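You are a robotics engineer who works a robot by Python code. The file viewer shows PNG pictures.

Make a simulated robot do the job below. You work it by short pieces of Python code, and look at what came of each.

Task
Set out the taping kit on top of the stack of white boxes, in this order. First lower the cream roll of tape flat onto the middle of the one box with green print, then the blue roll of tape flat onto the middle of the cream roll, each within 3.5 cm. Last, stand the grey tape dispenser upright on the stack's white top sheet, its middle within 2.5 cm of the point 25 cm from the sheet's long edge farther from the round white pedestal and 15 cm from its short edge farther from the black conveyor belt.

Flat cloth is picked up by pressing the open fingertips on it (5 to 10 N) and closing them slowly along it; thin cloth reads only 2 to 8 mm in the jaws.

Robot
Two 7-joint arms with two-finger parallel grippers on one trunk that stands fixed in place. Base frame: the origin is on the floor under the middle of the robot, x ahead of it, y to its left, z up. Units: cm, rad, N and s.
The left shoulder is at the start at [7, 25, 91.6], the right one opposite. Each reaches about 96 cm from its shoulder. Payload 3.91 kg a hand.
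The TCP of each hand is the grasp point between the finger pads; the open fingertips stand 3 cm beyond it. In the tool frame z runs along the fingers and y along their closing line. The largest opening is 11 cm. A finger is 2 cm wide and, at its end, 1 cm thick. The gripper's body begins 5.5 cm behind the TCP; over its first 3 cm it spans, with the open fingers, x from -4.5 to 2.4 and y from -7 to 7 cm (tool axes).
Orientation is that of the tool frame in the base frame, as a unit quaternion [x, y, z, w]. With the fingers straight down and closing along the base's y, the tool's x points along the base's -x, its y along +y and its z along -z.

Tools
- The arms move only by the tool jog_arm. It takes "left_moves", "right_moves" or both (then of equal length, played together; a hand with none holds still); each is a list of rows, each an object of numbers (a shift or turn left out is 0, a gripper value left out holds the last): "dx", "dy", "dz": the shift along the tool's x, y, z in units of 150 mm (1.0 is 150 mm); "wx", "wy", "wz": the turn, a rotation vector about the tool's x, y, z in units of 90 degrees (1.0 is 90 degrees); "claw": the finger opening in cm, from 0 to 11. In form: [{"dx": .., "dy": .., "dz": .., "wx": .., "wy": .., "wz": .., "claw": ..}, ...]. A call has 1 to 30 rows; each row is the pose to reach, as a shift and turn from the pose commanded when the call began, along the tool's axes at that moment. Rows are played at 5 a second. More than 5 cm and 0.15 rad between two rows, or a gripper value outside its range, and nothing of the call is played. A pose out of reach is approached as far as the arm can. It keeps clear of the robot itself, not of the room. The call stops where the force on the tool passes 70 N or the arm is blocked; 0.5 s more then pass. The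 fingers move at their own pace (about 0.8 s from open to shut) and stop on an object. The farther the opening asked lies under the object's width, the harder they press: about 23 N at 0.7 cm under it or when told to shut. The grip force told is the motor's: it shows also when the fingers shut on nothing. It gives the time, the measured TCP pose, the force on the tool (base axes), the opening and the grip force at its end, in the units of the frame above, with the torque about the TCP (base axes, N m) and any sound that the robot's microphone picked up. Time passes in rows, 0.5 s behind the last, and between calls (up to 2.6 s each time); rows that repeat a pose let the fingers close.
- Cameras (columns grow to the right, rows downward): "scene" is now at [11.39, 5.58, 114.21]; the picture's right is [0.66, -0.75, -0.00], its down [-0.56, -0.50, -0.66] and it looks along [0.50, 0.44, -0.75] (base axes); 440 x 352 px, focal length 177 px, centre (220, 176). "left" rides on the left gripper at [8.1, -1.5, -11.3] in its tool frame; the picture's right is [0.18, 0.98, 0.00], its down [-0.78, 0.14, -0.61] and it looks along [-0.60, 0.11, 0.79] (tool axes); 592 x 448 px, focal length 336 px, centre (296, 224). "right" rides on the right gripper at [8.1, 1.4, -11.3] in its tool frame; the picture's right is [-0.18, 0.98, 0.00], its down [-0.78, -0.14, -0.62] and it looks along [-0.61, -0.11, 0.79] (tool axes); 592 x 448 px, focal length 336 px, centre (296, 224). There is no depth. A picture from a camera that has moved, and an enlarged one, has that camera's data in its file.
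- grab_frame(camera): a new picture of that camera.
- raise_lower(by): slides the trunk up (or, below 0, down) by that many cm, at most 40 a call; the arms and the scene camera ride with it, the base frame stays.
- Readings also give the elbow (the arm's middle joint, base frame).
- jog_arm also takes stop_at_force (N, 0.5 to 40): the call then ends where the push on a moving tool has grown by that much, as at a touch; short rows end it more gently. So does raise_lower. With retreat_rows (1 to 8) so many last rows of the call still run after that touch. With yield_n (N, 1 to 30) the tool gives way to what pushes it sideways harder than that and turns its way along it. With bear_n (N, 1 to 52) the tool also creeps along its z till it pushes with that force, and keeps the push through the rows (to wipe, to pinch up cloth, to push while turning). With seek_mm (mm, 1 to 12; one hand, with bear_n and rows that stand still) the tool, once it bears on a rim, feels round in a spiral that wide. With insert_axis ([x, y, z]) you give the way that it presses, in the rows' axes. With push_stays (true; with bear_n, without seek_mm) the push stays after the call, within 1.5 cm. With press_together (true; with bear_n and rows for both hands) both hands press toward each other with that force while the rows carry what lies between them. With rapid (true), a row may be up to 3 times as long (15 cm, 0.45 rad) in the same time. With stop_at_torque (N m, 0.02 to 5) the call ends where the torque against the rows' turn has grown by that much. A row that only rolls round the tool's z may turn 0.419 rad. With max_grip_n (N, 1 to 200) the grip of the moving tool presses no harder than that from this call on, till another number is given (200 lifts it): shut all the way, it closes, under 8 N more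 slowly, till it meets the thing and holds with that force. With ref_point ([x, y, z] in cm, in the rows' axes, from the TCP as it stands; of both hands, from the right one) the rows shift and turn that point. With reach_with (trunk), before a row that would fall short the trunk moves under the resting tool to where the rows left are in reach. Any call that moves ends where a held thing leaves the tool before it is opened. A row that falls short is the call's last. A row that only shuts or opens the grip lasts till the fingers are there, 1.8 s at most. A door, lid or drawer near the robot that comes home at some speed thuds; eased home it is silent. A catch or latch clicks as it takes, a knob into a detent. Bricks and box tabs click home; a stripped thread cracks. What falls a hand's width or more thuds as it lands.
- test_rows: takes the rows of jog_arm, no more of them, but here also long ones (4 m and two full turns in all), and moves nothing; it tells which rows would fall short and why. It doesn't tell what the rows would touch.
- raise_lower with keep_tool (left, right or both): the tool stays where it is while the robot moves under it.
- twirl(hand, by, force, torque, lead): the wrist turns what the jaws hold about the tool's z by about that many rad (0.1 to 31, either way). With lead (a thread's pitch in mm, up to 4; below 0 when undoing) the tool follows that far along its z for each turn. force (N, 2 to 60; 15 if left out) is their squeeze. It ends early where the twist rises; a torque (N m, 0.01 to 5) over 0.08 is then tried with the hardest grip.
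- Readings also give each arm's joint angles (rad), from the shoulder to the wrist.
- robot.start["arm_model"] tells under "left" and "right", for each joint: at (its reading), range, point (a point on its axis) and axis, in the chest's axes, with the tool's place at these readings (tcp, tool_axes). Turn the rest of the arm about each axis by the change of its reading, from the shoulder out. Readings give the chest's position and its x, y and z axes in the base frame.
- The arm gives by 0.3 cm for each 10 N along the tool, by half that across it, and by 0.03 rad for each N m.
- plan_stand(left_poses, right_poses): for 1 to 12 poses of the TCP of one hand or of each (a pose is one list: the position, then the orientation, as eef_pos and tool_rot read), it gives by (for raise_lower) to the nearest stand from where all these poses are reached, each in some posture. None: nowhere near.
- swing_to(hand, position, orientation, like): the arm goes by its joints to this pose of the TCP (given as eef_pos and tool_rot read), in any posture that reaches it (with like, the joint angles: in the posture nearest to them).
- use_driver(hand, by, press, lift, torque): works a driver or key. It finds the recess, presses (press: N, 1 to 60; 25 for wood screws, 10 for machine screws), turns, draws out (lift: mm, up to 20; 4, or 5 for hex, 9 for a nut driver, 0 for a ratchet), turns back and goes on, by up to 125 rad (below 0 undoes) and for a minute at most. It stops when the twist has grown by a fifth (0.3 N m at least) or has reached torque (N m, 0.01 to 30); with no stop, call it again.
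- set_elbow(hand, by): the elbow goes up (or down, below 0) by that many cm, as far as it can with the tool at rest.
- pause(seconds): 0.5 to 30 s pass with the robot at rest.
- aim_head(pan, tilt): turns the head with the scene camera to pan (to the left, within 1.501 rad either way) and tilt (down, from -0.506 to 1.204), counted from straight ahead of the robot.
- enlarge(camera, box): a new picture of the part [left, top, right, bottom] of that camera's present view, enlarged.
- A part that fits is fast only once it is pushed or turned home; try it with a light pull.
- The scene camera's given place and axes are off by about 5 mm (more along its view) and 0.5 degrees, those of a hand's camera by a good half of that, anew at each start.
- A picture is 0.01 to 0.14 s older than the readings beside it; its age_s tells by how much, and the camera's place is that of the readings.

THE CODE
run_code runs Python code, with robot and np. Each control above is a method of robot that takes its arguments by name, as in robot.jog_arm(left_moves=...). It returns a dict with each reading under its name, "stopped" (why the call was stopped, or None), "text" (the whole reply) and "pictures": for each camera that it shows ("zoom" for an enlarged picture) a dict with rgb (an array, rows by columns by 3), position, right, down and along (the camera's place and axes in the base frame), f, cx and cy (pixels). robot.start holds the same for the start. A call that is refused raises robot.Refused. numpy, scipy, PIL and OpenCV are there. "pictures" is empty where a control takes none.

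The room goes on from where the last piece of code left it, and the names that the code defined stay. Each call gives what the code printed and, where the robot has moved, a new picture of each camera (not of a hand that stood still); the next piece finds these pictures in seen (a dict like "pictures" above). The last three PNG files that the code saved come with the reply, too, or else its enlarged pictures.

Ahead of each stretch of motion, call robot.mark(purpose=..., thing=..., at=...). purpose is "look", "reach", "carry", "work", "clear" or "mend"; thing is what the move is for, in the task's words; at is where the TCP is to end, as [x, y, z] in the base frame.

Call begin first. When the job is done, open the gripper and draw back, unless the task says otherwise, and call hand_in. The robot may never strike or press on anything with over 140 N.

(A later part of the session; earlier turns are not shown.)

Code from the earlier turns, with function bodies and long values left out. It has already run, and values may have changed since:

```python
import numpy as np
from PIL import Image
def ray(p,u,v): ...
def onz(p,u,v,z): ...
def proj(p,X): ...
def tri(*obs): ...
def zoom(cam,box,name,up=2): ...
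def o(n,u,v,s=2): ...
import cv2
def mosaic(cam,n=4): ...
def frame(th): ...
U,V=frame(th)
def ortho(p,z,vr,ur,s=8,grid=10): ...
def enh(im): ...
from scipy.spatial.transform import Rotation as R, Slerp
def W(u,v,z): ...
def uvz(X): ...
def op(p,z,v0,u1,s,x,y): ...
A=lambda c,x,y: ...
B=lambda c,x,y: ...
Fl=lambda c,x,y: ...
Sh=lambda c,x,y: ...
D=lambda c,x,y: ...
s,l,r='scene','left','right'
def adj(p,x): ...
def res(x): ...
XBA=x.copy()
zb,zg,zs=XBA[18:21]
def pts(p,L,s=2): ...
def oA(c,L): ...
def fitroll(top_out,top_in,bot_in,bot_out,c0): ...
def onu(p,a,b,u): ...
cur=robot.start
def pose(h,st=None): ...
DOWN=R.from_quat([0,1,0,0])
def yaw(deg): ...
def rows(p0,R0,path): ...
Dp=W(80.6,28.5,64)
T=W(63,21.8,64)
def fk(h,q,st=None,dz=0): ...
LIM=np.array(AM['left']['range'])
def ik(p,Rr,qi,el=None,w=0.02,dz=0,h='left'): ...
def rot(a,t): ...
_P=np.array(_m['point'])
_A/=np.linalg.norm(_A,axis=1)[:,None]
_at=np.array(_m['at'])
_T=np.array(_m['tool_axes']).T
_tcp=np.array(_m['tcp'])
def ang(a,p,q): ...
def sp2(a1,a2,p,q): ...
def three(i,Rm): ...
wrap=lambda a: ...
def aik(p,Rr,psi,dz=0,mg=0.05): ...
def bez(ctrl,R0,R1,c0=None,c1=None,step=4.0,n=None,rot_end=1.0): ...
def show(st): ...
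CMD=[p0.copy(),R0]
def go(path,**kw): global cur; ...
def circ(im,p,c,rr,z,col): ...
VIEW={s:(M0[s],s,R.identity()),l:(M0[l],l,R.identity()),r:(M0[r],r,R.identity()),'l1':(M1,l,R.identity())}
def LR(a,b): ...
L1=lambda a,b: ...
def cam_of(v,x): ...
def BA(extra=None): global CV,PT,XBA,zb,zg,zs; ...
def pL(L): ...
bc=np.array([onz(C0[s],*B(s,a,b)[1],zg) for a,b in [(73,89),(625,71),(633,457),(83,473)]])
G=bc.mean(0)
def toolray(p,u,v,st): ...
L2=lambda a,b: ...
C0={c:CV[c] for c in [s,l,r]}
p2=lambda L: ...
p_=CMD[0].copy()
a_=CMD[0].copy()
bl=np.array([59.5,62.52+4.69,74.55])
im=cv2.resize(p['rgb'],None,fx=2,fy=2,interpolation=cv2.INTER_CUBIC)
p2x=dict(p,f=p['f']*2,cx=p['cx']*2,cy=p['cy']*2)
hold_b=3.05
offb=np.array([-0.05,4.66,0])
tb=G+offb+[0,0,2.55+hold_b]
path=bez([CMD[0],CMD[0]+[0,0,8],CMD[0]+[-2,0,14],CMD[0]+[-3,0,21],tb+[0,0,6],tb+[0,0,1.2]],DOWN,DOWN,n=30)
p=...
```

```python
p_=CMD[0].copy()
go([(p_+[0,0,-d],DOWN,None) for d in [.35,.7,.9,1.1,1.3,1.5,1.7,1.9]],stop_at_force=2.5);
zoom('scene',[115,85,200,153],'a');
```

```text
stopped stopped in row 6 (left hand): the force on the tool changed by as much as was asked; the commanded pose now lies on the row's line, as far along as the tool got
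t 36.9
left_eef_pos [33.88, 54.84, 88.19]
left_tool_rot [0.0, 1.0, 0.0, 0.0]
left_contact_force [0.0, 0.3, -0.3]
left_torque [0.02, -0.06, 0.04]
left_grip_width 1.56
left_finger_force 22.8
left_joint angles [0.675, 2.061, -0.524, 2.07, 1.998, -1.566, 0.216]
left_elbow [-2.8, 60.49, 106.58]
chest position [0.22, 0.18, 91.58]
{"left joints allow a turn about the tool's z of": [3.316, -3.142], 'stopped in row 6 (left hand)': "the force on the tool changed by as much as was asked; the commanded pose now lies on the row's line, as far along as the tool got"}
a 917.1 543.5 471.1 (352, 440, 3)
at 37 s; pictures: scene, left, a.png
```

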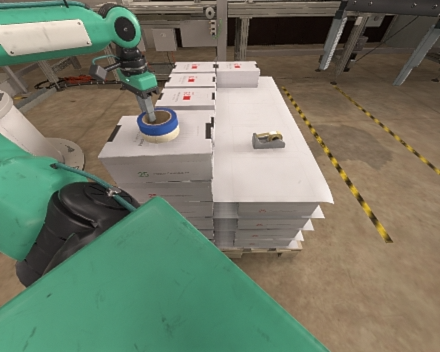

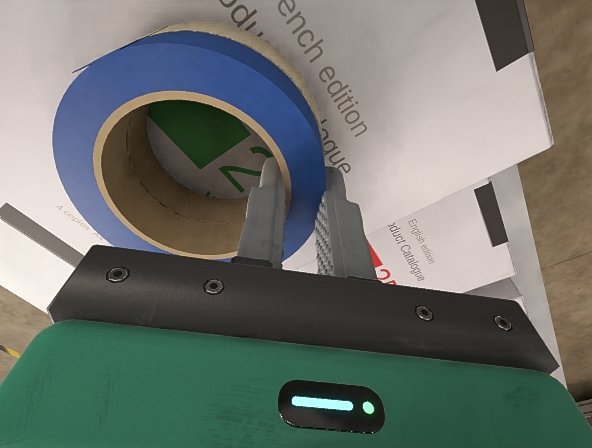

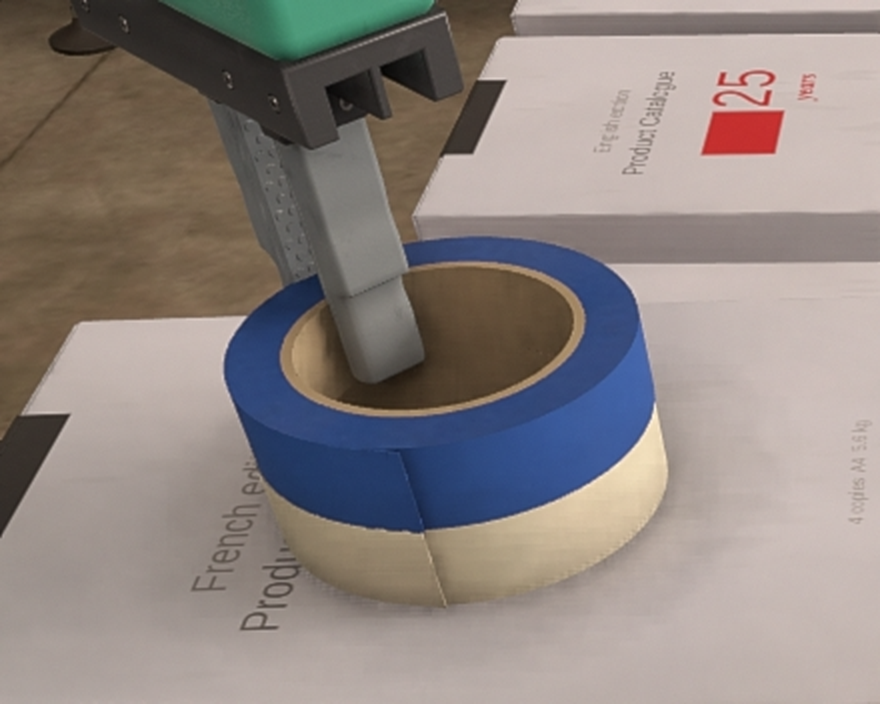

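```python
def dbox(X,ur,vr,zr):
    a=np.array([X@U,X@V,X[...,2]]).T;lo=np.array([ur[0],vr[0],zr[0]]);hi=np.array([ur[1],vr[1],zr[1]])
    return np.linalg.norm(np.maximum(0,np.maximum(lo-a,a-hi)),axis=-1)
def droom(X): return np.minimum.reduce([dbox(X,(48,71),(-29,2.5),(0,82.6)),dbox(X,(53.5,65),(-19.3,-7.8),(82,87.7)),dbox(X,(48,170),(-30,4),(0,71.3)),dbox(X,(47,172),(-35,49),(0,60))])
def seg(a,b): return np.linspace(a,b,14)
def sweep(qa,qb,dz,pr=False):
    rp=fk('right',cur['right_joint angles'],dz=dz)[0];RX=np.vstack([seg(rp[3],rp[5]),seg(rp[5],rp[7])])
    A_=fk('left',qa,dz=dz)[0][-1];B_=fk('left',qb,dz=dz)[0][-1];n=(B_-A_)/np.linalg.norm(B_-A_);L=[]
    for t in np.linspace(0,1,21):
        ps,Rr=fk('left',qa+(qb-qa)*t,dz=dz)
        arm=np.vstack([seg(ps[1],ps[3]),seg(ps[3],ps[5])]);hand=seg(ps[5],ps[7]+Rr.apply([0,0,3]))
        L.append([np.linalg.norm(np.cross(ps[-1]-A_,n)),droom(arm).min(),droom(hand).min(),np.linalg.norm(np.vstack([arm,hand])[:,None]-RX,axis=2).min()])
        if pr:print(round(t,2),ps[-1],ps[3],Rr.apply([0,0,1]),np.array(L[-1]))
    L=np.array(L);return np.r_[L[:,0].max(),L[:,1:].min(0)]
qn=np.array(cur['left_joint angles']);pn=fk('left',qn)[0][-1]
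for dz in [0,10]:
  for lift in [10,16]:
    qa,e=ik(pn+[0,0,lift],DOWN,qn,dz=dz)
    for h in [12,20]:
      for psi in [50,70,90]:
        L=[a for a in aik(Dp+[0,0,h],yaw(-46),np.radians(psi),dz) if a[0][5]<0]
        if L: print(dz,lift,h,psi,L[0][0],sweep(qa,L[0][0],dz))
qa,e=ik(pn+[0,0,10],DOWN,qn,dz=10);qb=[a for a in aik(Dp+[0,0,14],yaw(-46),np.radians(55),10) if a[0][5]<0][0][0]
sweep(qa,qb,10,True)
```

```text
0 10 12 50 [ 1.9   0.42 -2.35  0.83  2.24 -1.34 -0.59] [17.32  0.    0.   28.16]
0 10 12 70 [ 1.77  0.5  -1.97  0.83  1.91 -1.47 -0.52] [16.98  0.    0.   29.98]
0 10 12 90 [ 1.62  0.53 -1.58  0.83  1.59 -1.61 -0.5 ] [17.24  0.    0.   31.12]
0 10 20 50 [ 1.99  0.4  -2.36  0.77  2.28 -1.47 -0.63] [19.45  1.05  0.   26.89]
0 10 20 70 [ 1.87  0.47 -1.98  0.77  1.95 -1.58 -0.56] [18.53  1.03  0.37 28.24]
0 10 20 90 [ 1.74  0.49 -1.59  0.77  1.63 -1.72 -0.53] [18.29  0.61  2.24 29.01]
0 16 12 50 [ 1.9   0.42 -2.35  0.83  2.24 -1.34 -0.59] [20.89  0.21  0.   28.16]
0 16 12 70 [ 1.77  0.5  -1.97  0.83  1.91 -1.47 -0.52] [21.11  0.    0.   29.98]
0 16 12 90 [ 1.62  0.53 -1.58  0.83  1.59 -1.61 -0.5 ] [21.41  0.    0.   31.12]
0 16 20 50 [ 1.99  0.4  -2.36  0.77  2.28 -1.47 -0.63] [22.72  0.66  0.   26.89]
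0 16 20 70 [ 1.87  0.47 -1.98  0.77  1.95 -1.58 -0.56] [22.38  1.43  0.   28.24]
0 16 20 90 [ 1.74  0.49 -1.59  0.77  1.63 -1.72 -0.53] [22.4   0.66  1.81 29.01]
10 10 12 50 [ 1.75  0.42 -2.33  0.81  2.19 -1.22 -0.59] [14.15  5.62  0.   30.39]
10 10 12 70 [ 1.62  0.49 -1.95  0.81  1.85 -1.35 -0.52] [12.56  6.62  0.22 32.82]
10 10 12 90 [ 1.47  0.52 -1.56  0.81  1.53 -1.49 -0.5 ] [12.66  6.35  2.69 34.46]
10 10 20 50 [ 1.87  0.43 -2.35  0.84  2.23 -1.32 -0.59] [15.42  7.53  0.   28.55]
10 10 20 70 [ 1.74  0.5  -1.97  0.84  1.9  -1.44 -0.52] [13.46  8.72  0.56 30.5 ]
10 10 20 90 [ 1.59  0.53 -1.57  0.84  1.58 -1.59 -0.5 ] [13.1   8.63  3.36 31.74]
10 16 12 50 [ 1.75  0.42 -2.33  0.81  2.19 -1.22 -0.59] [14.26  5.98  0.   30.39]
10 16 12 70 [ 1.62  0.49 -1.95  0.81  1.85 -1.35 -0.52] [13.91  6.76  2.35 32.82]
10 16 12 90 [ 1.47  0.52 -1.56  0.81  1.53 -1.49 -0.5 ] [14.5   6.29  3.97 34.46]
10 16 20 50 [ 1.87  0.43 -2.35  0.84  2.23 -1.32 -0.59] [15.59  8.07  0.   28.55]
10 16 20 70 [ 1.74  0.5  -1.97  0.84  1.9  -1.44 -0.52] [14.74  9.03  2.68 30.5 ]
10 16 20 90 [ 1.59  0.53 -1.57  0.84  1.58 -1.59 -0.5 ] [14.88  8.5   5.65 31.74]
0.0 [33.66 54.6  98.41] [ -2.88  60.77 116.69] [ 0.  0. -1.] [ 0.   29.65  7.71 48.63]
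0.05 [35.3  55.45 96.06] [ -1.7   62.16 113.78] [ 0.01 -0.1  -1.  ] [ 2.26 27.19  5.38 50.38]
0.1 [37.11 55.93 93.55] [ -0.18  63.28 110.97] [ 0.02 -0.19 -0.98] [ 4.38 24.46  2.91 51.03]
0.15 [39.09 56.03 90.94] [  1.65  64.13 108.31] [ 0.03 -0.27 -0.96] [ 6.33 21.67  1.36 51.03]
0.2 [41.21 55.73 88.29] [  3.78  64.7  105.84] [ 0.02 -0.34 -0.94] [ 8.06 18.87  2.5  51.02]
0.25 [43.43 55.05 85.66] [  6.17  64.99 103.61] [ 0.01 -0.4  -0.92] [ 9.55 16.21  0.32 51.02]
0.3 [45.73 54.01 83.12] [  8.77  65.01 101.64] [ 0.   -0.45 -0.89] [10.8  13.75  0.   51.02]
0.35 [48.07 52.65 80.7 ] [11.55 64.75 99.96] [-0.02 -0.49 -0.87] [11.81 11.55  0.   51.02]
0.4 [50.41 51.04 78.46] [14.47 64.22 98.61] [-0.04 -0.51 -0.86] [12.59  9.67  0.   51.02]
0.45 [52.73 49.24 76.43] [17.48 63.44 97.59] [-0.06 -0.53 -0.85] [13.16  8.15  0.   51.02]
0.5 [55.01 47.34 74.65] [20.52 62.39 96.92] [-0.09 -0.53 -0.84] [13.55  7.1   0.82 51.02]
0.55 [57.25 45.4  73.14] [23.55 61.11 96.6 ] [-0.11 -0.52 -0.84] [13.74  6.53  2.35 50.84]
0.6 [59.45 43.5  71.92] [26.53 59.59 96.63] [-0.13 -0.5  -0.85] [13.73  6.53  4.72 50.3 ]
0.65 [61.64 41.71 71.04] [29.4  57.85 96.99] [-0.15 -0.47 -0.87] [13.48  6.8   7.19 49.22]
0.7 [63.84 40.08 70.52] [32.12 55.91 97.67] [-0.16 -0.43 -0.89] [12.95  7.38  7.86 47.31]
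0.75 [66.07 38.64 70.41] [34.66 53.78 98.65] [-0.16 -0.38 -0.91] [12.07  8.28  7.68 45.12]
0.8 [68.37 37.42 70.76] [36.97 51.48 99.9 ] [-0.16 -0.32 -0.93] [10.77  9.95  7.95 42.65]
0.85 [70.76 36.39 71.63] [ 39.01  49.02 101.4 ] [-0.14 -0.25 -0.96] [ 8.98 12.3   8.75 39.94]
0.9 [73.24 35.54 73.08] [ 40.77  46.43 103.1 ] [-0.1  -0.17 -0.98] [ 6.62 14.96 10.14 37.02]
0.95 [75.8  34.81 75.19] [ 42.22  43.71 104.97] [-0.06 -0.09 -0.99] [ 3.64 16.73 12.2  33.85]
1.0 [78.39 34.12 78.  ] [ 43.34  40.89 106.97] [ 0. -0. -1.] [ 0.   18.74 15.   30.57]
at 37 s; pictures: none, as the robot has not moved
```

```python
def dip(qa,qb,dz):
    zz=np.array([fk('left',qa+(qb-qa)*t,dz=dz)[0][-1][2] for t in np.linspace(0,1,15)]);return zz.min(),min(zz[0],zz[-1])-zz.min()
for dz in [0,10]:
  for lift in [10]:
    qa,e=ik(pn+[0,0,lift],DOWN,qn,dz=dz)
    for p,yw in [([42,54,99],-10),([48,52,99],-15),([48,52,103],-15),([55,48,99],-22),([55,48,104],-22),([65,42,100],-30),([65,42,106],-30)]:
      for psi in [50,65,80,95]:
        L=[a for a in aik(np.array(p,float),yaw(yw),np.radians(psi),dz) if a[0][5]<0 and a[0][1]<1.57]
        if L: print(dz,lift,p,psi,L[0][0],L[0][1],sweep(qa,L[0][0],dz),np.round(dip(qa,L[0][0],dz),1))
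```

```text
0 10 [48, 52, 99] 95 [ 2.61  1.24 -2.17  1.63  1.91 -1.95  0.1 ] [ 15.36  62.23 103.73] [11.08 11.72  0.   42.01] [87.9 10.5]
0 10 [55, 48, 99] 80 [ 2.55  1.02 -2.29  1.49  2.02 -1.78 -0.05] [ 20.42  58.23 109.46] [13.19 10.79  0.38 37.55] [85.7 12.7]
0 10 [55, 48, 99] 95 [ 2.25  1.1  -1.82  1.49  1.85 -1.95  0.02] [ 22.86  59.7  103.73] [11.51 10.6   1.38 37.61] [88.1 10.3]
0 10 [55, 48, 104] 80 [ 2.59  0.95 -2.27  1.39  2.06 -1.86 -0.08] [ 20.82  56.77 111.68] [14.25 10.77  0.72 37.3 ] [86.9 11.5]
0 10 [65, 42, 100] 65 [ 2.39  0.71 -2.31  1.17  2.16 -1.69 -0.26] [ 29.24  50.04 113.54] [16.67  7.99  0.   33.28] [82.8 15.6]
0 10 [65, 42, 100] 80 [ 2.23  0.79 -1.98  1.17  1.96 -1.82 -0.19] [ 30.74  52.07 109.1 ] [15.33  8.99  0.42 33.46] [84.9 13.5]
0 10 [65, 42, 106] 65 [ 2.42  0.64 -2.29  1.03  2.19 -1.8  -0.31] [ 29.68  47.82 115.42] [18.66  8.46  0.   32.98] [83.8 14.6]
0 10 [65, 42, 106] 80 [ 2.29  0.71 -1.98  1.03  1.98 -1.92 -0.25] [ 31.28  49.69 111.69] [16.97  8.67  1.56 33.28] [85.9 12.5]
10 10 [48, 52, 99] 95 [ 2.4   1.37 -2.09  1.77  1.78 -1.83  0.13] [ 14.29  63.83 108.14] [ 6.84 20.28  1.36 42.02] [91.9  6.5]
10 10 [48, 52, 103] 95 [ 2.51  1.32 -2.15  1.72  1.84 -1.88  0.12] [ 14.67  63.31 110.38] [ 7.41 20.69  2.25 42.02] [92.9  5.6]
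10 10 [55, 48, 99] 80 [ 2.42  1.12 -2.28  1.63  1.91 -1.64  0.01] [ 20.23  60.41 114.81] [ 9.32 17.74  0.1  37.62] [89.4  9. ]
10 10 [55, 48, 99] 95 [ 2.    1.2  -1.7   1.63  1.74 -1.83  0.06] [ 21.94  61.56 108.18] [ 6.99 19.39  2.62 37.62] [92.1  6.4]
10 10 [55, 48, 104] 80 [ 2.5   1.07 -2.29  1.57  1.97 -1.71 -0.02] [ 20.23  59.43 117.18] [10.39 18.57  0.87 37.62] [90.8  7.6]
10 10 [55, 48, 104] 95 [ 2.14  1.15 -1.77  1.57  1.8  -1.89  0.04] [ 22.36  60.77 110.95] [ 7.71 19.8   3.35 37.62] [93.3  5.1]
10 10 [65, 42, 100] 65 [ 2.3   0.8  -2.32  1.34  2.08 -1.52 -0.19] [ 29.51  52.64 119.83] [12.53 14.95  0.51 33.49] [86.9 11.6]
10 10 [65, 42, 100] 80 [ 2.1   0.88 -1.96  1.34  1.88 -1.68 -0.12] [ 30.49  54.74 114.5 ] [10.56 16.31  2.15 33.51] [88.9  9.5]
10 10 [65, 42, 100] 95 [ 1.85  0.91 -1.56  1.34  1.69 -1.84 -0.08] [ 31.96  55.42 108.92] [ 9.38 15.78  3.85 33.51] [91.1  7.4]
10 10 [65, 42, 106] 65 [ 2.36  0.75 -2.32  1.25  2.13 -1.62 -0.23] [ 29.22  51.21 122.14] [14.   15.75  0.97 33.38] [88.4 10. ]
10 10 [65, 42, 106] 80 [ 2.19  0.83 -1.98  1.25  1.93 -1.76 -0.15] [ 30.56  53.3  117.3 ] [11.79 17.18  2.76 33.49] [90.5  7.9]
10 10 [65, 42, 106] 95 [ 1.97  0.86 -1.6   1.25  1.73 -1.91 -0.11] [ 32.38  54.08 112.22] [10.39 16.35  4.48 33.49] [92.6  5.8]
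at 37 s; pictures: none, as the robot has not moved
```

```python
def jac(q,dz):
    C=np.array(cur['chest axes']).T;c=np.array(cur['chest position'])+[0,0,dz]
    Rm=np.eye(3);t=np.zeros(3);ps=[];ax=[]
    for i in range(7):
        ps.append(Rm@_P[i]+t);ax.append(Rm@_A[i]);Ri=rot(_A[i],q[i]-_at[i]);t=Rm@(_P[i]-Ri@_P[i])+t;Rm=Rm@Ri
    ps=np.array(ps+[Rm@_tcp+t])@C.T+c;ax=np.array(ax)@C.T
    return ps,R.from_matrix(C@Rm@_T),np.vstack([np.cross(ax,ps[-1]-ps[:7]).T/100,ax.T])
def track(q,p,Rr,dz):
    for _ in range(6):
        ps,Rt,J=jac(q,dz);e=np.r_[(p-ps[-1])/100,(Rr*Rt.inv()).as_rotvec()]
        q=np.clip(q+J.T@np.linalg.solve(J@J.T+1e-5*np.eye(6),e),LIM[:,0]+.03,LIM[:,1]-.03)
    return q
def simpath(q,path,dz,every=3):
    for i,(p,Rr,_) in enumerate(path):
        q=track(q,p,Rr,dz);ps=jac(q,dz)[0]
        if i%every==0 or i==len(path)-1:print('  ',p,q,ps[3],round(droom(np.vstack([seg(ps[1],ps[3]),seg(ps[3],ps[5])])).min(),1),round(np.linalg.norm(ps[-1]-p),1))
    return q
dz=12;q=qn.copy();pa=pn+[0,0,6]
for d in np.linspace(6,dz,7): q=track(q,pa,DOWN,d)
print(q,jac(q,dz)[0][3])
for psi in range(80,130,5):
    for a in aik(pa,DOWN,np.radians(psi),dz):
        if a[0][5]<0:print(psi,*a)
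for psi in [105,112]:
    qa=[a for a in aik(pa,DOWN,np.radians(psi),dz) if a[0][5]<0 and a[0][1]>1.57][0][0]
    print(psi)
    qd=simpath(qa,bez([pa,[55,48,96],Dp+[0,0,26],Dp+[0,0,14],Dp],DOWN,yaw(-46),rot_end=.8),dz)
    qt=simpath(qd,bez([Dp,Dp+[0,0,4],T+[0,0,4],T],yaw(-46),yaw(-46)),dz)
```

```text
[ 0.68  2.04 -0.68  2.13  1.91 -1.43  0.23] [ -2.54  61.2  117.86]
80 [ 0.81  1.98 -0.74  2.13  1.86 -1.52  0.26] [ -2.57  62.29 114.69]
85 [ 0.95  1.92 -0.82  2.13  1.83 -1.6   0.28] [ -2.4   63.04 111.95]
90 [ 1.13  1.88 -0.94  2.13  1.79 -1.67  0.3 ] [ -2.04  63.62 109.2 ]
95 [ 1.35  1.84 -1.11  2.13  1.75 -1.75  0.32] [ -1.49  64.04 106.44]
100 [ 1.62  1.81 -1.32  2.13  1.72 -1.83  0.33] [ -0.77  64.3  103.71]
105 [ 1.93  1.8  -1.58  2.13  1.69 -1.91  0.34] [  0.13  64.38 101.01]
105
   [33.93 54.51 94.43] [ 1.93  1.8  -1.58  2.12  1.69 -1.9   0.34] [  0.41  64.43 101.13] 22.8 0.0
   [37.72 53.26 94.61] [ 1.92  1.69 -1.6   2.07  1.69 -1.87  0.33] [  4.33  64.95 102.58] 22.4 0.0
   [44.93 50.53 94.47] [ 1.89  1.5  -1.64  1.94  1.69 -1.79  0.28] [ 11.76  64.74 105.04] 21.8 0.0
   [54.22 46.52 93.29] [ 1.83  1.25 -1.67  1.74  1.68 -1.7   0.17] [ 21.08  62.31 107.19] 20.6 0.0
   [64.15 41.75 90.29] [ 1.75  0.98 -1.69  1.47  1.67 -1.61 -0.02] [ 30.49  57.17 107.64] 19.1 0.0
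   [72.8  37.24 84.47] [ 1.64  0.73 -1.7   1.14  1.65 -1.51 -0.26] [ 38.11  50.12 105.47] 17.4 0.0
   [77.42 34.68 75.9 ] [ 1.51  0.55 -1.71  0.86  1.64 -1.4  -0.49] [ 42.09  44.07 101.02] 14.0 0.0
   [78.34 34.15 68.28] [ 1.39  0.45 -1.72  0.69  1.64 -1.31 -0.56] [43.15 40.78 96.84] 11.5 0.0
   [78.38 34.13 64.29] [ 1.33  0.41 -1.71  0.59  1.64 -1.26 -0.61] [43.4  38.95 94.53] 10.6 0.0
   [78.38 34.13 64.  ] [ 1.33  0.4  -1.71  0.59  1.64 -1.25 -0.61] [43.41 38.79 94.36] 10.4 0.0
   [78.11 34.01 64.83] [ 1.34  0.43 -1.72  0.64  1.64 -1.26 -0.59] [43.21 39.69 94.95] 10.5 0.0
   [69.66 30.57 67.  ] [ 1.41  0.66 -1.78  1.22  1.55 -1.24 -0.22] [39.24 48.04 97.96] 9.5 0.0
   [61.22 27.14 64.83] [ 1.39  0.76 -1.83  1.55  1.44 -1.19  0.03] [36.7  51.19 97.76] 7.6 0.0
   [60.94 27.02 64.  ] [ 1.38  0.76 -1.83  1.55  1.43 -1.18  0.04] [36.71 51.09 97.38] 7.2 0.0
Traceback (most recent call last):
  File "code33", line 25, in <module>
    qa=[a for a in aik(pa,DOWN,np.radians(psi),dz) if a[0][5]<0 and a[0][1]>1.57][0][0]
       ~~~~~~~~~~~~~~~~~~~~~~~~~~~~~~~~~~~~~~~~~~~~~~~~~~~~~~~~~~~~~~~~~~~~~~~~~~^^^
IndexError: list index out of range
at 37 s; pictures: none, as the robot has not moved
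```

```python
CMD[:]=[np.array([p_[0],p_[1],88.19]),DOWN];a_=CMD[0].copy()
robot.mark(purpose='clear',thing='blue roll of tape',at=[float(a) for a in a_+[0,0,6]])
go([(a_,DOWN,5)]+bez([a_,a_+[0,0,6]],DOWN,DOWN,n=4));assert not cur['stopped']
Dp=W(80.4,28.4,63.4)
robot.mark(purpose='reach',thing='grey tape dispenser',at=[float(a) for a in Dp])
cur=robot.raise_lower(by=12,keep_tool='left');show(cur)
```

```text
stopped None
t 38.6
left_eef_pos [33.98, 54.83, 94.02]
left_tool_rot [0.0, 1.0, 0.0, -0.001]
left_contact_force [-0.4, 0.0, 0.9]
left_torque [0.01, 0.03, 0.02]
left_grip_width 5.04
left_finger_force 0.1
left_joint angles [0.63, 2.073, -0.353, 1.986, 2.073, -1.696, 0.204]
left_elbow [-2.29, 60.55, 107.83]
chest position [0.23, 0.18, 91.58]
{"left joints allow a turn about the tool's z of": [3.316, -3.142]}
stopped None
t 41.2
left_eef_pos [33.93, 54.96, 94.11]
left_tool_rot [0.0, 1.0, -0.001, -0.001]
left_contact_force [-0.4, -0.1, 0.3]
left_torque [0.02, 0.02, 0.01]
left_grip_width 5.04
left_finger_force 0.1
left_joint angles [0.679, 2.042, -0.681, 2.124, 1.908, -1.428, 0.229]
left_elbow [-2.55, 61.05, 117.82]
chest position [0.32, 0.32, 103.52]
{}
at 41 s; pictures: scene, right, left
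```

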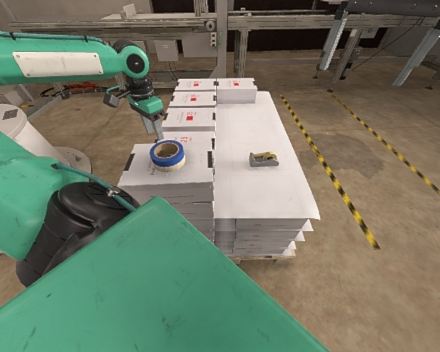

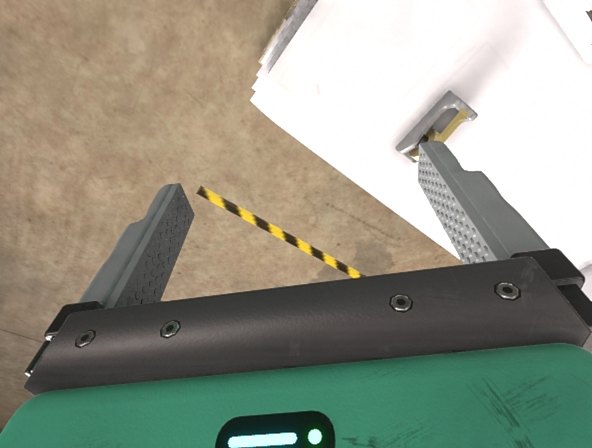

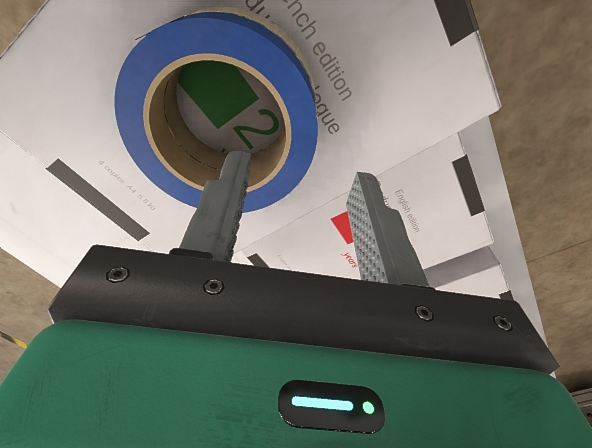

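```python
S3=mosaic('scene',4);R3=mosaic('right',4);st3=cur
RD=yaw(-45.5)
def way(): return bez([CMD[0],[55,48,96],Dp+[0,0,27],Dp+[0,0,20],Dp+[0,0,11]],DOWN,RD,5,9.5,rot_end=.9)
t=robot.test_rows(left_moves=rows(*CMD,way()+[(Dp,RD,None),(T,RD,None)]))['text'];print(t)
if 'short' in t:
    cur=robot.set_elbow(hand='left',by=-17);show(cur)
    print(robot.test_rows(left_moves=rows(*CMD,way()+[(Dp,RD,None),(T,RD,None)]))['text'])
Image.fromarray(S3['rgb'][:1150,:1500]).save('a.png')
```

```text
every row is in reach
at 41 s; pictures: scene, a.png
```

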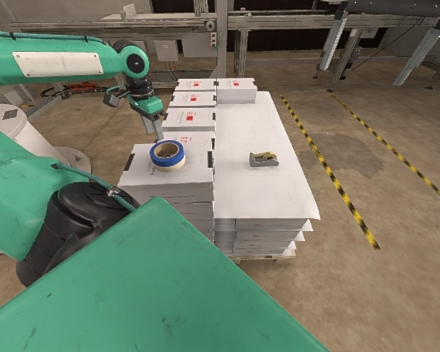

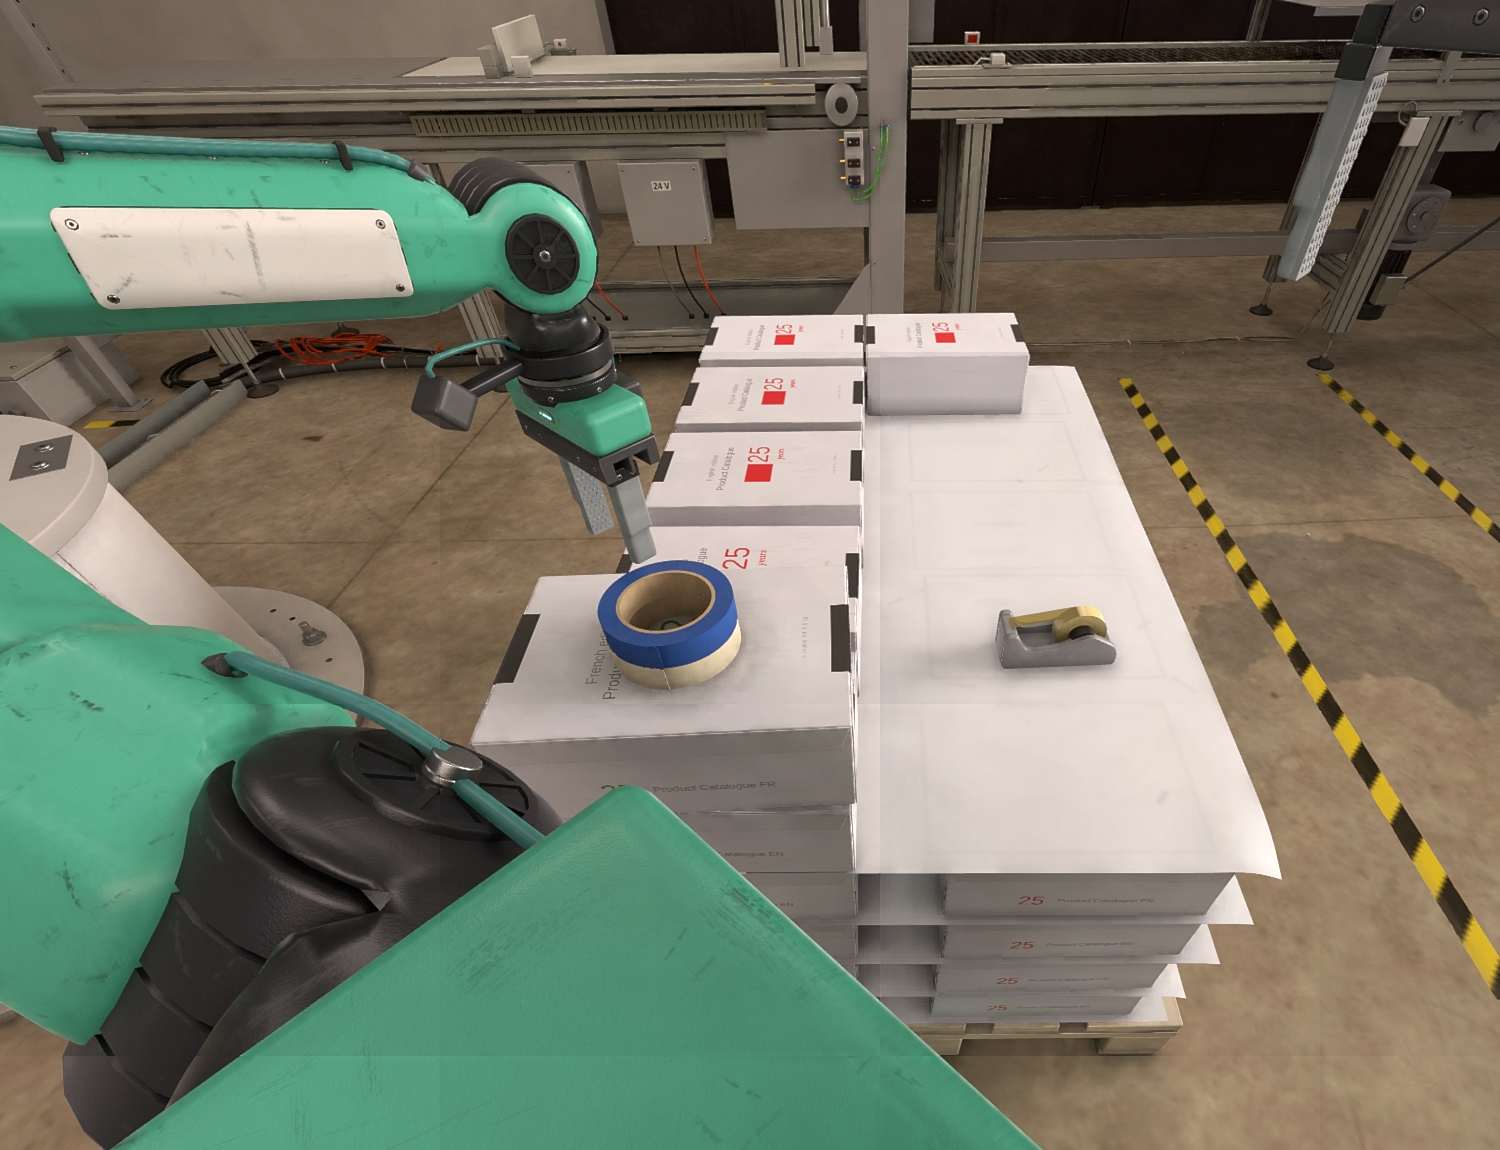

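```python
qn=np.array(cur['left_joint angles'])
simpath(qn,way()+bez([Dp+[0,0,11],Dp],RD,RD),0,2)
for end,yw in [([60,45,95],-25),([70,39,93],-38)]:
    pth=bez([CMD[0],end],DOWN,yaw(yw),5,9.5)
    print(robot.test_rows(left_moves=rows(*CMD,pth+[(Dp+[0,0,11],RD,None),(Dp,RD,None),(T,RD,None)])))
```

```text
[34.35 54.89 94.22] [ 0.67  2.02 -0.66  2.11  1.9  -1.44  0.23] [ -1.85  61.64 117.42] 25.5 0.0
   [36.64 54.09 94.37] [ 0.61  1.94 -0.56  2.08  1.87 -1.49  0.25] [  0.69  62.79 115.61] 25.7 0.0
   [40.76 52.54 94.5 ] [ 0.47  1.74 -0.31  2.02  1.78 -1.66  0.28] [  5.92  64.66 109.94] 24.7 0.0
   [46.24 50.28 94.37] [ 0.78  1.33 -0.38  1.92  1.54 -1.98  0.28] [15.61 63.8  97.5 ] 16.2 0.7
   [52.58 47.44 93.82] [ 1.07  1.18 -0.67  1.78  1.46 -1.98  0.2 ] [22.25 61.6  96.92] 13.0 0.8
   [59.31 44.2  92.69] [ 1.21  1.02 -0.84  1.61  1.39 -1.98  0.08] [28.41 58.37 96.93] 10.1 0.3
   [65.93 40.81 90.84] [ 1.27  0.84 -0.91  1.41  1.29 -1.95 -0.08] [33.95 53.98 96.52] 8.8 0.0
   [71.88 37.63 88.02] [ 1.31  0.69 -0.98  1.19  1.21 -1.88 -0.25] [38.29 49.2  96.44] 8.7 0.0
   [76.22 35.2  83.9 ] [ 1.32  0.56 -1.03  0.98  1.16 -1.78 -0.42] [41.11 44.85 95.99] 8.8 0.0
   [77.95 34.19 79.13] [ 1.29  0.49 -1.05  0.86  1.13 -1.69 -0.52] [42.01 42.55 94.6 ] 8.7 0.0
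   [78.17 34.06 75.66] [ 1.26  0.48 -1.06  0.82  1.12 -1.63 -0.53] [41.96 41.88 93.24] 8.0 0.0
   [78.17 34.06 74.4 ] [ 1.24  0.47 -1.07  0.81  1.12 -1.61 -0.54] [41.9  41.68 92.73] 7.7 0.0
   [78.17 34.06 70.53] [ 1.2   0.45 -1.07  0.76  1.11 -1.55 -0.56] [41.78 40.88 91.23] 7.1 0.0
   [78.17 34.06 64.54] [ 1.15  0.39 -1.08  0.64  1.09 -1.44 -0.61] [41.85 38.85 89.18] 6.0 0.0
   [78.17 34.06 63.4 ] [ 1.15  0.38 -1.09  0.6   1.09 -1.42 -0.63] [41.92 38.31 88.84] 5.8 0.0
{'stopped': None, 'text': 'every row is in reach', 'every row is in reach': '', 'pictures': {}}
{'stopped': None, 'text': 'every row is in reach', 'every row is in reach': '', 'pictures': {}}
at 41 s; pictures: scene
```

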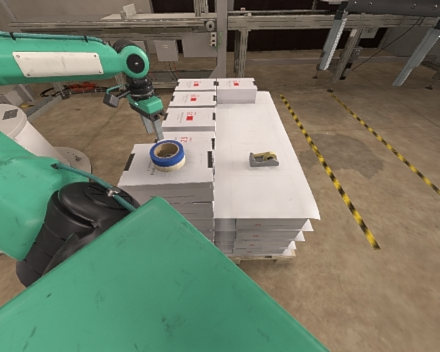

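```python
cur=robot.set_elbow(hand='left',by=-18);show(cur)
print(robot.test_rows(left_moves=rows(*CMD,way()+[(Dp,RD,None),(T,RD,None)]))['text'])
qn=np.array(cur['left_joint angles'])
qd=simpath(qn,way()+bez([Dp+[0,0,11],Dp],RD,RD),0,3)
```

```text
stopped None
t 44.1
left_eef_pos [33.92, 54.97, 94.15]
left_tool_rot [0.0, 1.0, -0.001, -0.001]
left_contact_force [0.3, -0.1, 0.2]
left_torque [0.0, 0.0, 0.02]
left_grip_width 5.04
left_finger_force 0.1
left_joint angles [2.117, 1.812, -1.737, 2.126, 1.658, -1.948, 0.34]
left_elbow [0.62, 64.41, 99.73]
chest position [0.26, 0.36, 103.76]
{}
every row is in reach
   [34.35 54.89 94.22] [ 2.11  1.8  -1.75  2.11  1.66 -1.94  0.34] [ 1.18 64.61 99.86] 22.2 0.0
   [38.5  53.41 94.45] [ 2.1   1.68 -1.78  2.05  1.67 -1.87  0.32] [  5.19  65.16 102.23] 22.1 0.0
   [46.24 50.28 94.37] [ 2.06  1.46 -1.84  1.92  1.69 -1.76  0.27] [ 12.85  64.72 106.27] 22.2 0.0
   [55.92 45.85 93.34] [ 1.97  1.19 -1.86  1.7   1.73 -1.63  0.14] [ 22.49  61.63 109.74] 21.8 0.0
   [65.93 40.81 90.84] [ 1.86  0.91 -1.86  1.41  1.75 -1.54 -0.06] [ 32.01  55.71 110.64] 21.2 0.0
   [74.33 36.27 86.13] [ 1.73  0.66 -1.85  1.07  1.77 -1.47 -0.3 ] [ 39.41  48.26 108.42] 19.7 0.0
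   [77.95 34.19 79.13] [ 1.6   0.52 -1.85  0.86  1.77 -1.39 -0.48] [ 42.62  43.51 104.36] 16.8 0.0
   [78.17 34.06 74.73] [ 1.54  0.5  -1.86  0.81  1.76 -1.33 -0.5 ] [ 43.06  42.55 102.01] 15.2 0.0
   [78.17 34.06 70.53] [ 1.47  0.47 -1.86  0.75  1.76 -1.28 -0.53] [43.32 41.56 99.68] 13.6 0.0
   [78.17 34.06 63.4 ] [ 1.36  0.39 -1.85  0.59  1.77 -1.21 -0.6 ] [43.72 38.73 95.26] 11.0 0.0
at 44 s; pictures: scene
```

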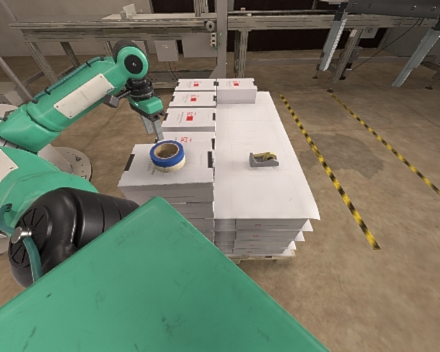

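```python
path=bez([CMD[0],[55,48,97],Dp+[0,0,29],Dp+[0,0,22],Dp+[0,0,13]],DOWN,RD,5,9.5,rot_end=.9)
go(path)
M4=mosaic('left',2);st4=cur
Rrel=pose('left')[1]*DOWN.inv()
VIEW['l4']=(M4,l,Rrel);C4=cam_of('l4',XBA)
Image.fromarray(np.hstack([ortho(C4,z,(15,42),(70,92),24,5) for z in [zs,zs+5.7]])).save('a.png')
```

```text
stopped None
t 49.1
left_eef_pos [78.22, 34.04, 76.21]
left_tool_rot [0.386, 0.922, 0.0, -0.001]
left_contact_force [-0.9, -0.3, 1.0]
left_torque [-0.02, -0.03, 0.0]
left_grip_width 9.44
left_finger_force 0.0
left_joint angles [1.546, 0.525, -1.789, 0.852, 1.707, -1.382, -0.476]
left_elbow [42.69, 43.54, 102.32]
chest position [0.44, 0.18, 103.59]
{"left joints allow a turn about the tool's z of": [2.443, -3.491]}
at 49 s; pictures: scene, left, a.png
```

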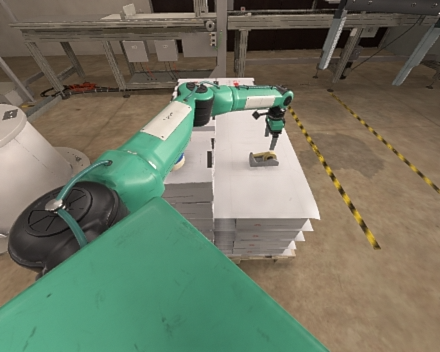

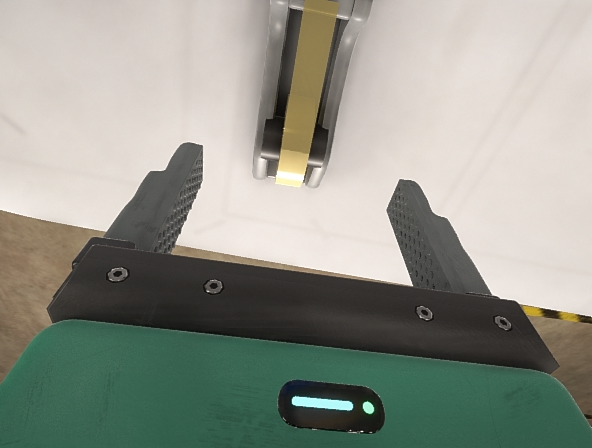

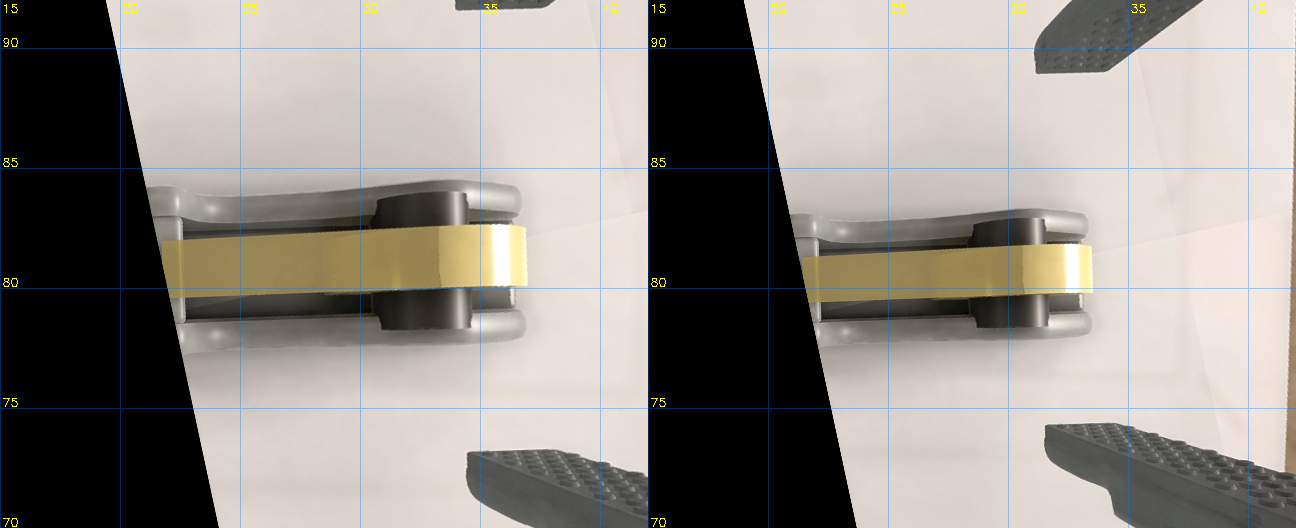

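```python
ne=np.array([uvz(onz(C0[c],*Sh(c,a,b)[1],zs)) for c,a,b in [(s,10,771),(s,250,776),(s,480,782),(r,925,770),(r,1100,772)]])
re_=np.array([uvz(onz(C0[c],*Sh(c,a,b)[1],zs)) for c,a,b in [(s,613,10),(s,607,300),(s,600,600),(r,1256,10),(r,1250,350),(r,1244,600)]])
print(ne,re_,[uvz(onz(C4,a*2,b*2,zs)) for a,b in [(0,210),(300,269),(590,313)]])
kn=np.polyfit(ne[:,1],ne[:,0],1);kr=np.polyfit(re_[:,0],re_[:,1],1);print(kn,kr)
tu,tv=np.linalg.solve([[1,-kn[0]],[-kr[0],1]],[kn[1]+15,kr[1]-25]);print('target',tu,tv,W(tu,tv,zs))
RD=yaw(-45.2);Dp=W(80.55,28.3,zs+3.5);T=W(tu,tv+.1,zs+3.5)
qn=np.array(cur['left_joint angles'])
for psi in [None,55]:
    qa=qn if psi is None else [a for a in aik(CMD[0],RD,np.radians(psi)) if a[0][5]<0][0][0]
    print(psi,jac(qa,0)[0][3])
    qd=simpath(qa,bez([CMD[0],Dp],RD,RD),0,10)
    simpath(qd,bez([Dp,Dp+[0,0,4],T+[0,0,4],T],RD,RD),0,3)
```

```text
[[48.41  5.12 59.93]
 [48.12 22.08 59.93]
 [47.76 38.3  59.93]
 [47.91 24.16 59.93]
 [47.73 36.48 59.93]] [[103.24  47.77  59.93]
 [ 82.27  47.3   59.93]
 [ 60.76  46.77  59.93]
 [101.21  47.58  59.93]
 [ 77.36  47.11  59.93]
 [ 59.8   46.65  59.93]] [array([53.18, 46.02, 59.93]), array([84.94, 47.79, 59.93]), array([123.95,  47.64,  59.93])]
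[-0.02 48.5 ] [ 0.02 45.32]
target 63.05620836124351 21.78331454200814 [60.97 27.07 59.93]
None [ 42.76  43.36 102.25]
   [78.17 34.08 75.05] [ 1.52  0.51 -1.79  0.82  1.71 -1.36 -0.49] [ 42.94  42.92 101.42] 14.6 0.0
   [78.21 34.24 63.43] [ 1.35  0.41 -1.79  0.61  1.71 -1.22 -0.59] [43.61 39.13 94.78] 10.5 0.0
   [77.94 34.12 64.26] [ 1.36  0.43 -1.79  0.66  1.7  -1.23 -0.56] [43.42 39.97 95.43] 10.8 0.0
   [69.63 30.62 66.43] [ 1.45  0.65 -1.86  1.23  1.6  -1.19 -0.21] [39.76 47.85 99.03] 10.5 0.0
   [61.31 27.11 64.26] [ 1.45  0.74 -1.92  1.55  1.48 -1.13  0.05] [37.53 50.74 99.07] 8.7 0.0
   [61.04 27.   63.43] [ 1.43  0.74 -1.93  1.55  1.47 -1.12  0.06] [37.56 50.63 98.69] 8.3 0.0
55 [ 43.73  41.02 107.16]
   [78.17 34.08 75.05] [ 1.68  0.45 -2.24  0.82  2.09 -1.2  -0.54] [ 43.87  40.84 106.36] 18.8 0.0
   [78.21 34.24 63.43] [ 1.46  0.36 -2.22  0.61  2.11 -1.11 -0.64] [44.79 37.63 98.1 ] 13.5 0.0
   [77.94 34.12 64.26] [ 1.48  0.38 -2.23  0.66  2.1  -1.1  -0.61] [44.69 38.32 99.08] 14.0 0.0
   [69.63 30.62 66.43] [ 1.69  0.54 -2.35  1.23  1.97 -0.95 -0.27] [ 42.21  44.24 106.33] 15.6 0.0
   [61.31 27.11 64.26] [ 1.76  0.57 -2.45  1.55  1.81 -0.81  0.02] [ 41.31  45.39 108.55] 13.8 0.0
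   [61.04 27.   63.43] [ 1.75  0.56 -2.46  1.55  1.8  -0.79  0.03] [ 41.48  45.21 108.11] 13.3 0.0
at 49 s; pictures: none, as the robot has not moved
```

```python
Dp=W(80.55,28.3,63.6)
robot.mark(purpose='reach',thing='grey tape dispenser',at=[float(a) for a in Dp])
cur=robot.set_elbow(hand='left',by=4.5);show(cur)
go(bez([CMD[0],Dp],CMD[1],RD,n=8));assert not cur['stopped']
Pa=robot.grab_frame(camera='left')['pictures']['left']
go([(Dp,RD,0)]);grip_d=cur
Pb=robot.grab_frame(camera='left')['pictures']['left']
zoom('scene',[225,115,305,179],'a');
```

```text
stopped None
t 50.3
left_eef_pos [78.24, 34.05, 76.24]
left_tool_rot [0.386, 0.922, 0.0, -0.001]
left_contact_force [-0.1, 0.6, -0.4]
left_torque [-0.01, -0.04, 0.01]
left_grip_width 9.44
left_finger_force 0.1
left_joint angles [1.696, 0.466, -2.197, 0.852, 2.051, -1.234, -0.525]
left_elbow [43.2, 41.26, 106.99]
chest position [0.44, 0.17, 103.54]
{}
stopped None
t 52.3
left_eef_pos [78.28, 34.36, 63.53]
left_tool_rot [0.383, 0.924, 0.001, 0.0]
left_contact_force [-0.1, -0.4, -0.9]
left_torque [0.0, 0.03, -0.01]
left_grip_width 9.44
left_finger_force 0.1
left_joint angles [1.443, 0.389, -2.108, 0.637, 1.986, -1.131, -0.597]
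left_elbow [44.37, 38.51, 97.63]
chest position [0.44, 0.17, 103.61]
{"left joints allow a turn about the tool's z of": [2.269, -3.665]}
stopped None
t 53.3
left_eef_pos [78.16, 34.2, 63.63]
left_tool_rot [0.383, 0.924, 0.001, -0.001]
left_contact_force [0.5, -2.2, 0.9]
left_torque [-0.12, 0.12, 0.06]
left_grip_width 5.83
left_finger_force 22.7
left_joint angles [1.442, 0.387, -2.105, 0.634, 1.988, -1.136, -0.599]
left_elbow [44.09, 38.61, 98.11]
chest position [0.43, 0.13, 103.61]
{'left_mean force': [-0.49, -1.52, 1.14], 'right_mean force': [-0.4, -0.04, 0.21], "left joints allow a turn about the tool's z of": [2.269, -3.665]}
a 974.4 -27.5 335.5 (352, 440, 3)
at 53 s; pictures: scene, left, a.png
```

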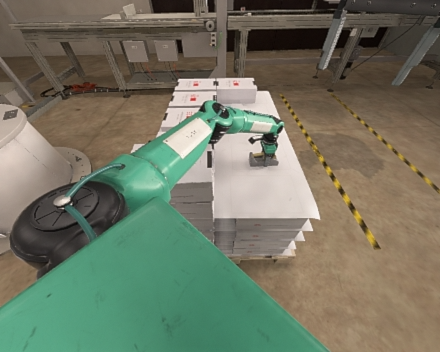

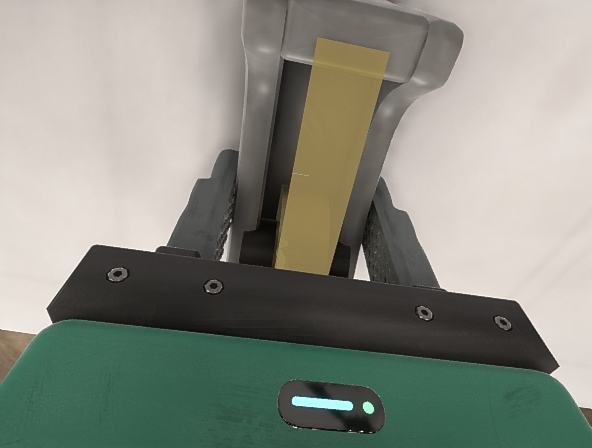

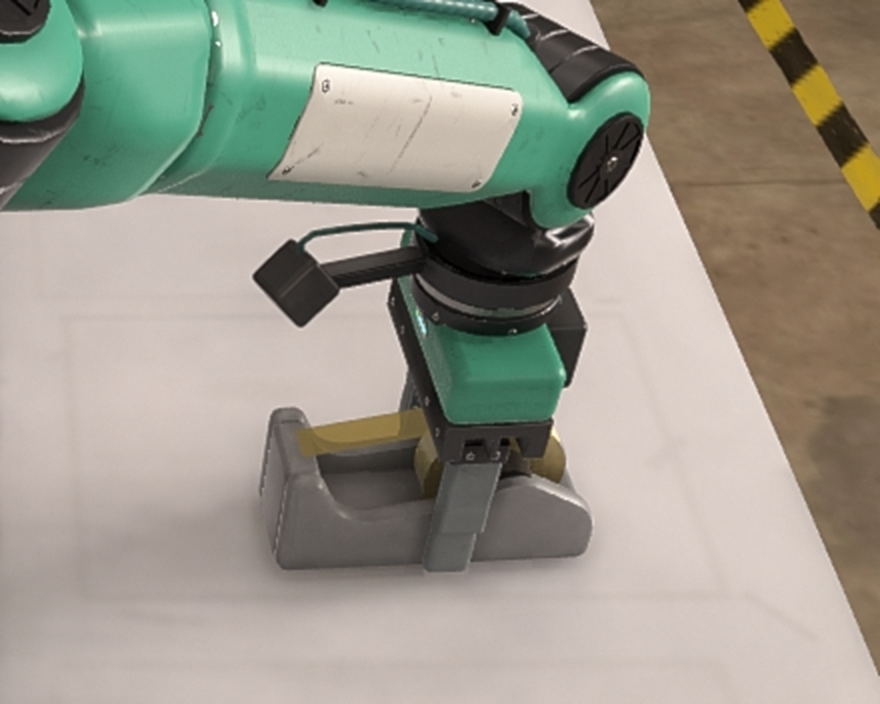

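```python
T=W(tu,tv+.15,63.6)
path=bez([Dp,Dp+[0,0,3.5],Dp+[0,0,3.5],T+[0,0,3.5],T+[0,0,1.2]],RD,RD,step=2.4)
t=robot.test_rows(left_moves=rows(*CMD,path+[(T,RD,None)]))['text'];print(len(path),t);assert 'short' not in t
robot.mark(purpose='carry',thing='grey tape dispenser',at=[float(a) for a in T])
go(path);zoom('scene',[200,125,330,229],'a');
```

```text
14 every row is in reach
stopped None
t 56.5
left_eef_pos [61.01, 27.11, 64.59]
left_tool_rot [0.383, 0.924, 0.002, 0.0]
left_contact_force [0.2, 0.3, -6.6]
left_torque [-0.02, -0.06, -0.01]
left_grip_width 5.83
left_finger_force 23.2
left_joint angles [1.599, 0.698, -2.147, 1.578, 1.583, -1.012, 0.087]
left_elbow [38.47, 49.14, 103.88]
chest position [0.47, 0.12, 103.69]
{"left joints allow a turn about the tool's z of": [2.967, -2.967]}
a 599.6 67.7 172.6 (352, 440, 3)
at 57 s; pictures: scene, left, a.png
```

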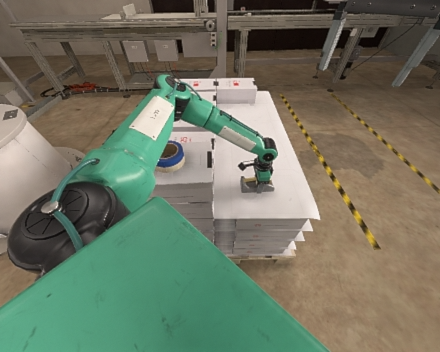

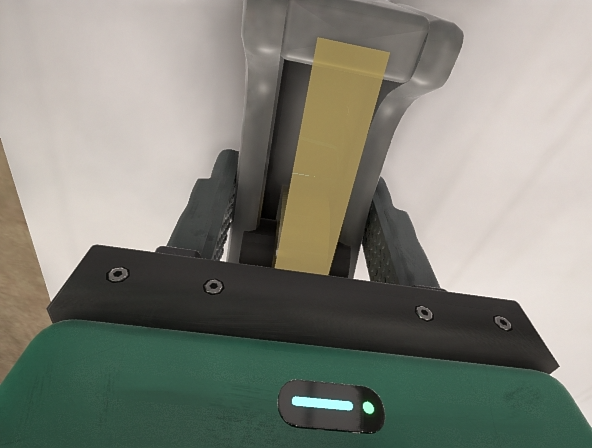

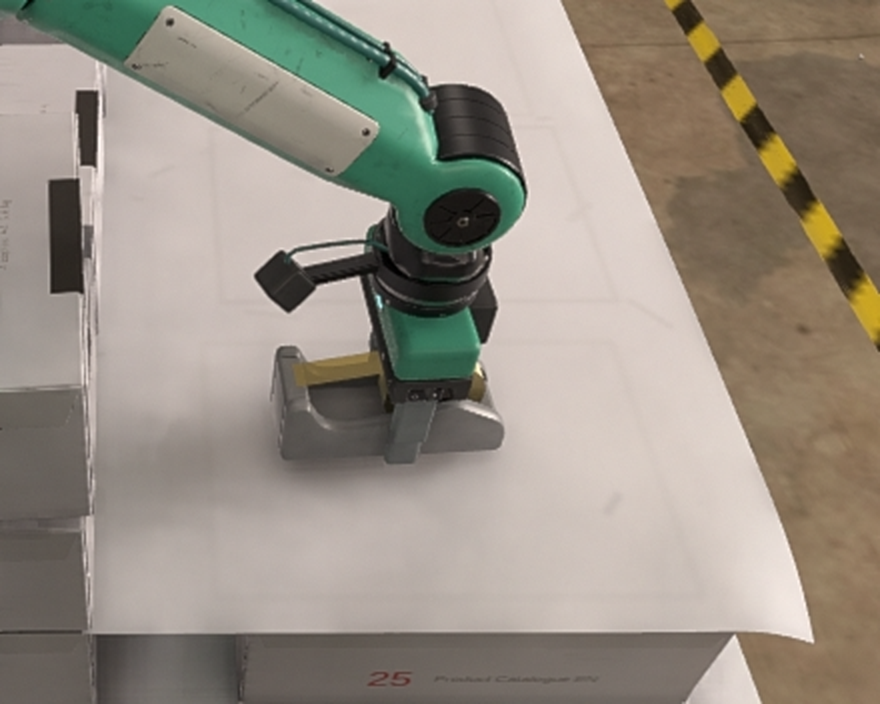

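```python
p_=CMD[0].copy()
go([(p_+[0,0,-d],RD,None) for d in [.35,.7,.9,1.1,1.3,1.5,1.7]],stop_at_force=6.5);
zoom('scene',[220,150,300,214],'a');
```

```text
stopped stopped in row 7 (left hand): the force on the tool changed by as much as was asked; the commanded pose now lies on the row's line, as far along as the tool got
t 58.5
left_eef_pos [61.1, 26.91, 63.51]
left_tool_rot [0.383, 0.924, 0.001, 0.0]
left_contact_force [-0.7, 0.0, -5.1]
left_torque [-0.03, 0.04, -0.01]
left_grip_width 5.83
left_finger_force 23.0
left_joint angles [1.595, 0.682, -2.168, 1.564, 1.59, -0.99, 0.086]
left_elbow [39.3, 48.93, 103.3]
chest position [0.51, 0.12, 103.46]
{"left joints allow a turn about the tool's z of": [2.967, -2.967], 'stopped in row 7 (left hand)': "the force on the tool changed by as much as was asked; the commanded pose now lies on the row's line, as far along as the tool got"}
a 974.4 0.0 143.0 (352, 440, 3)
at 58 s; pictures: scene, left, a.png
```

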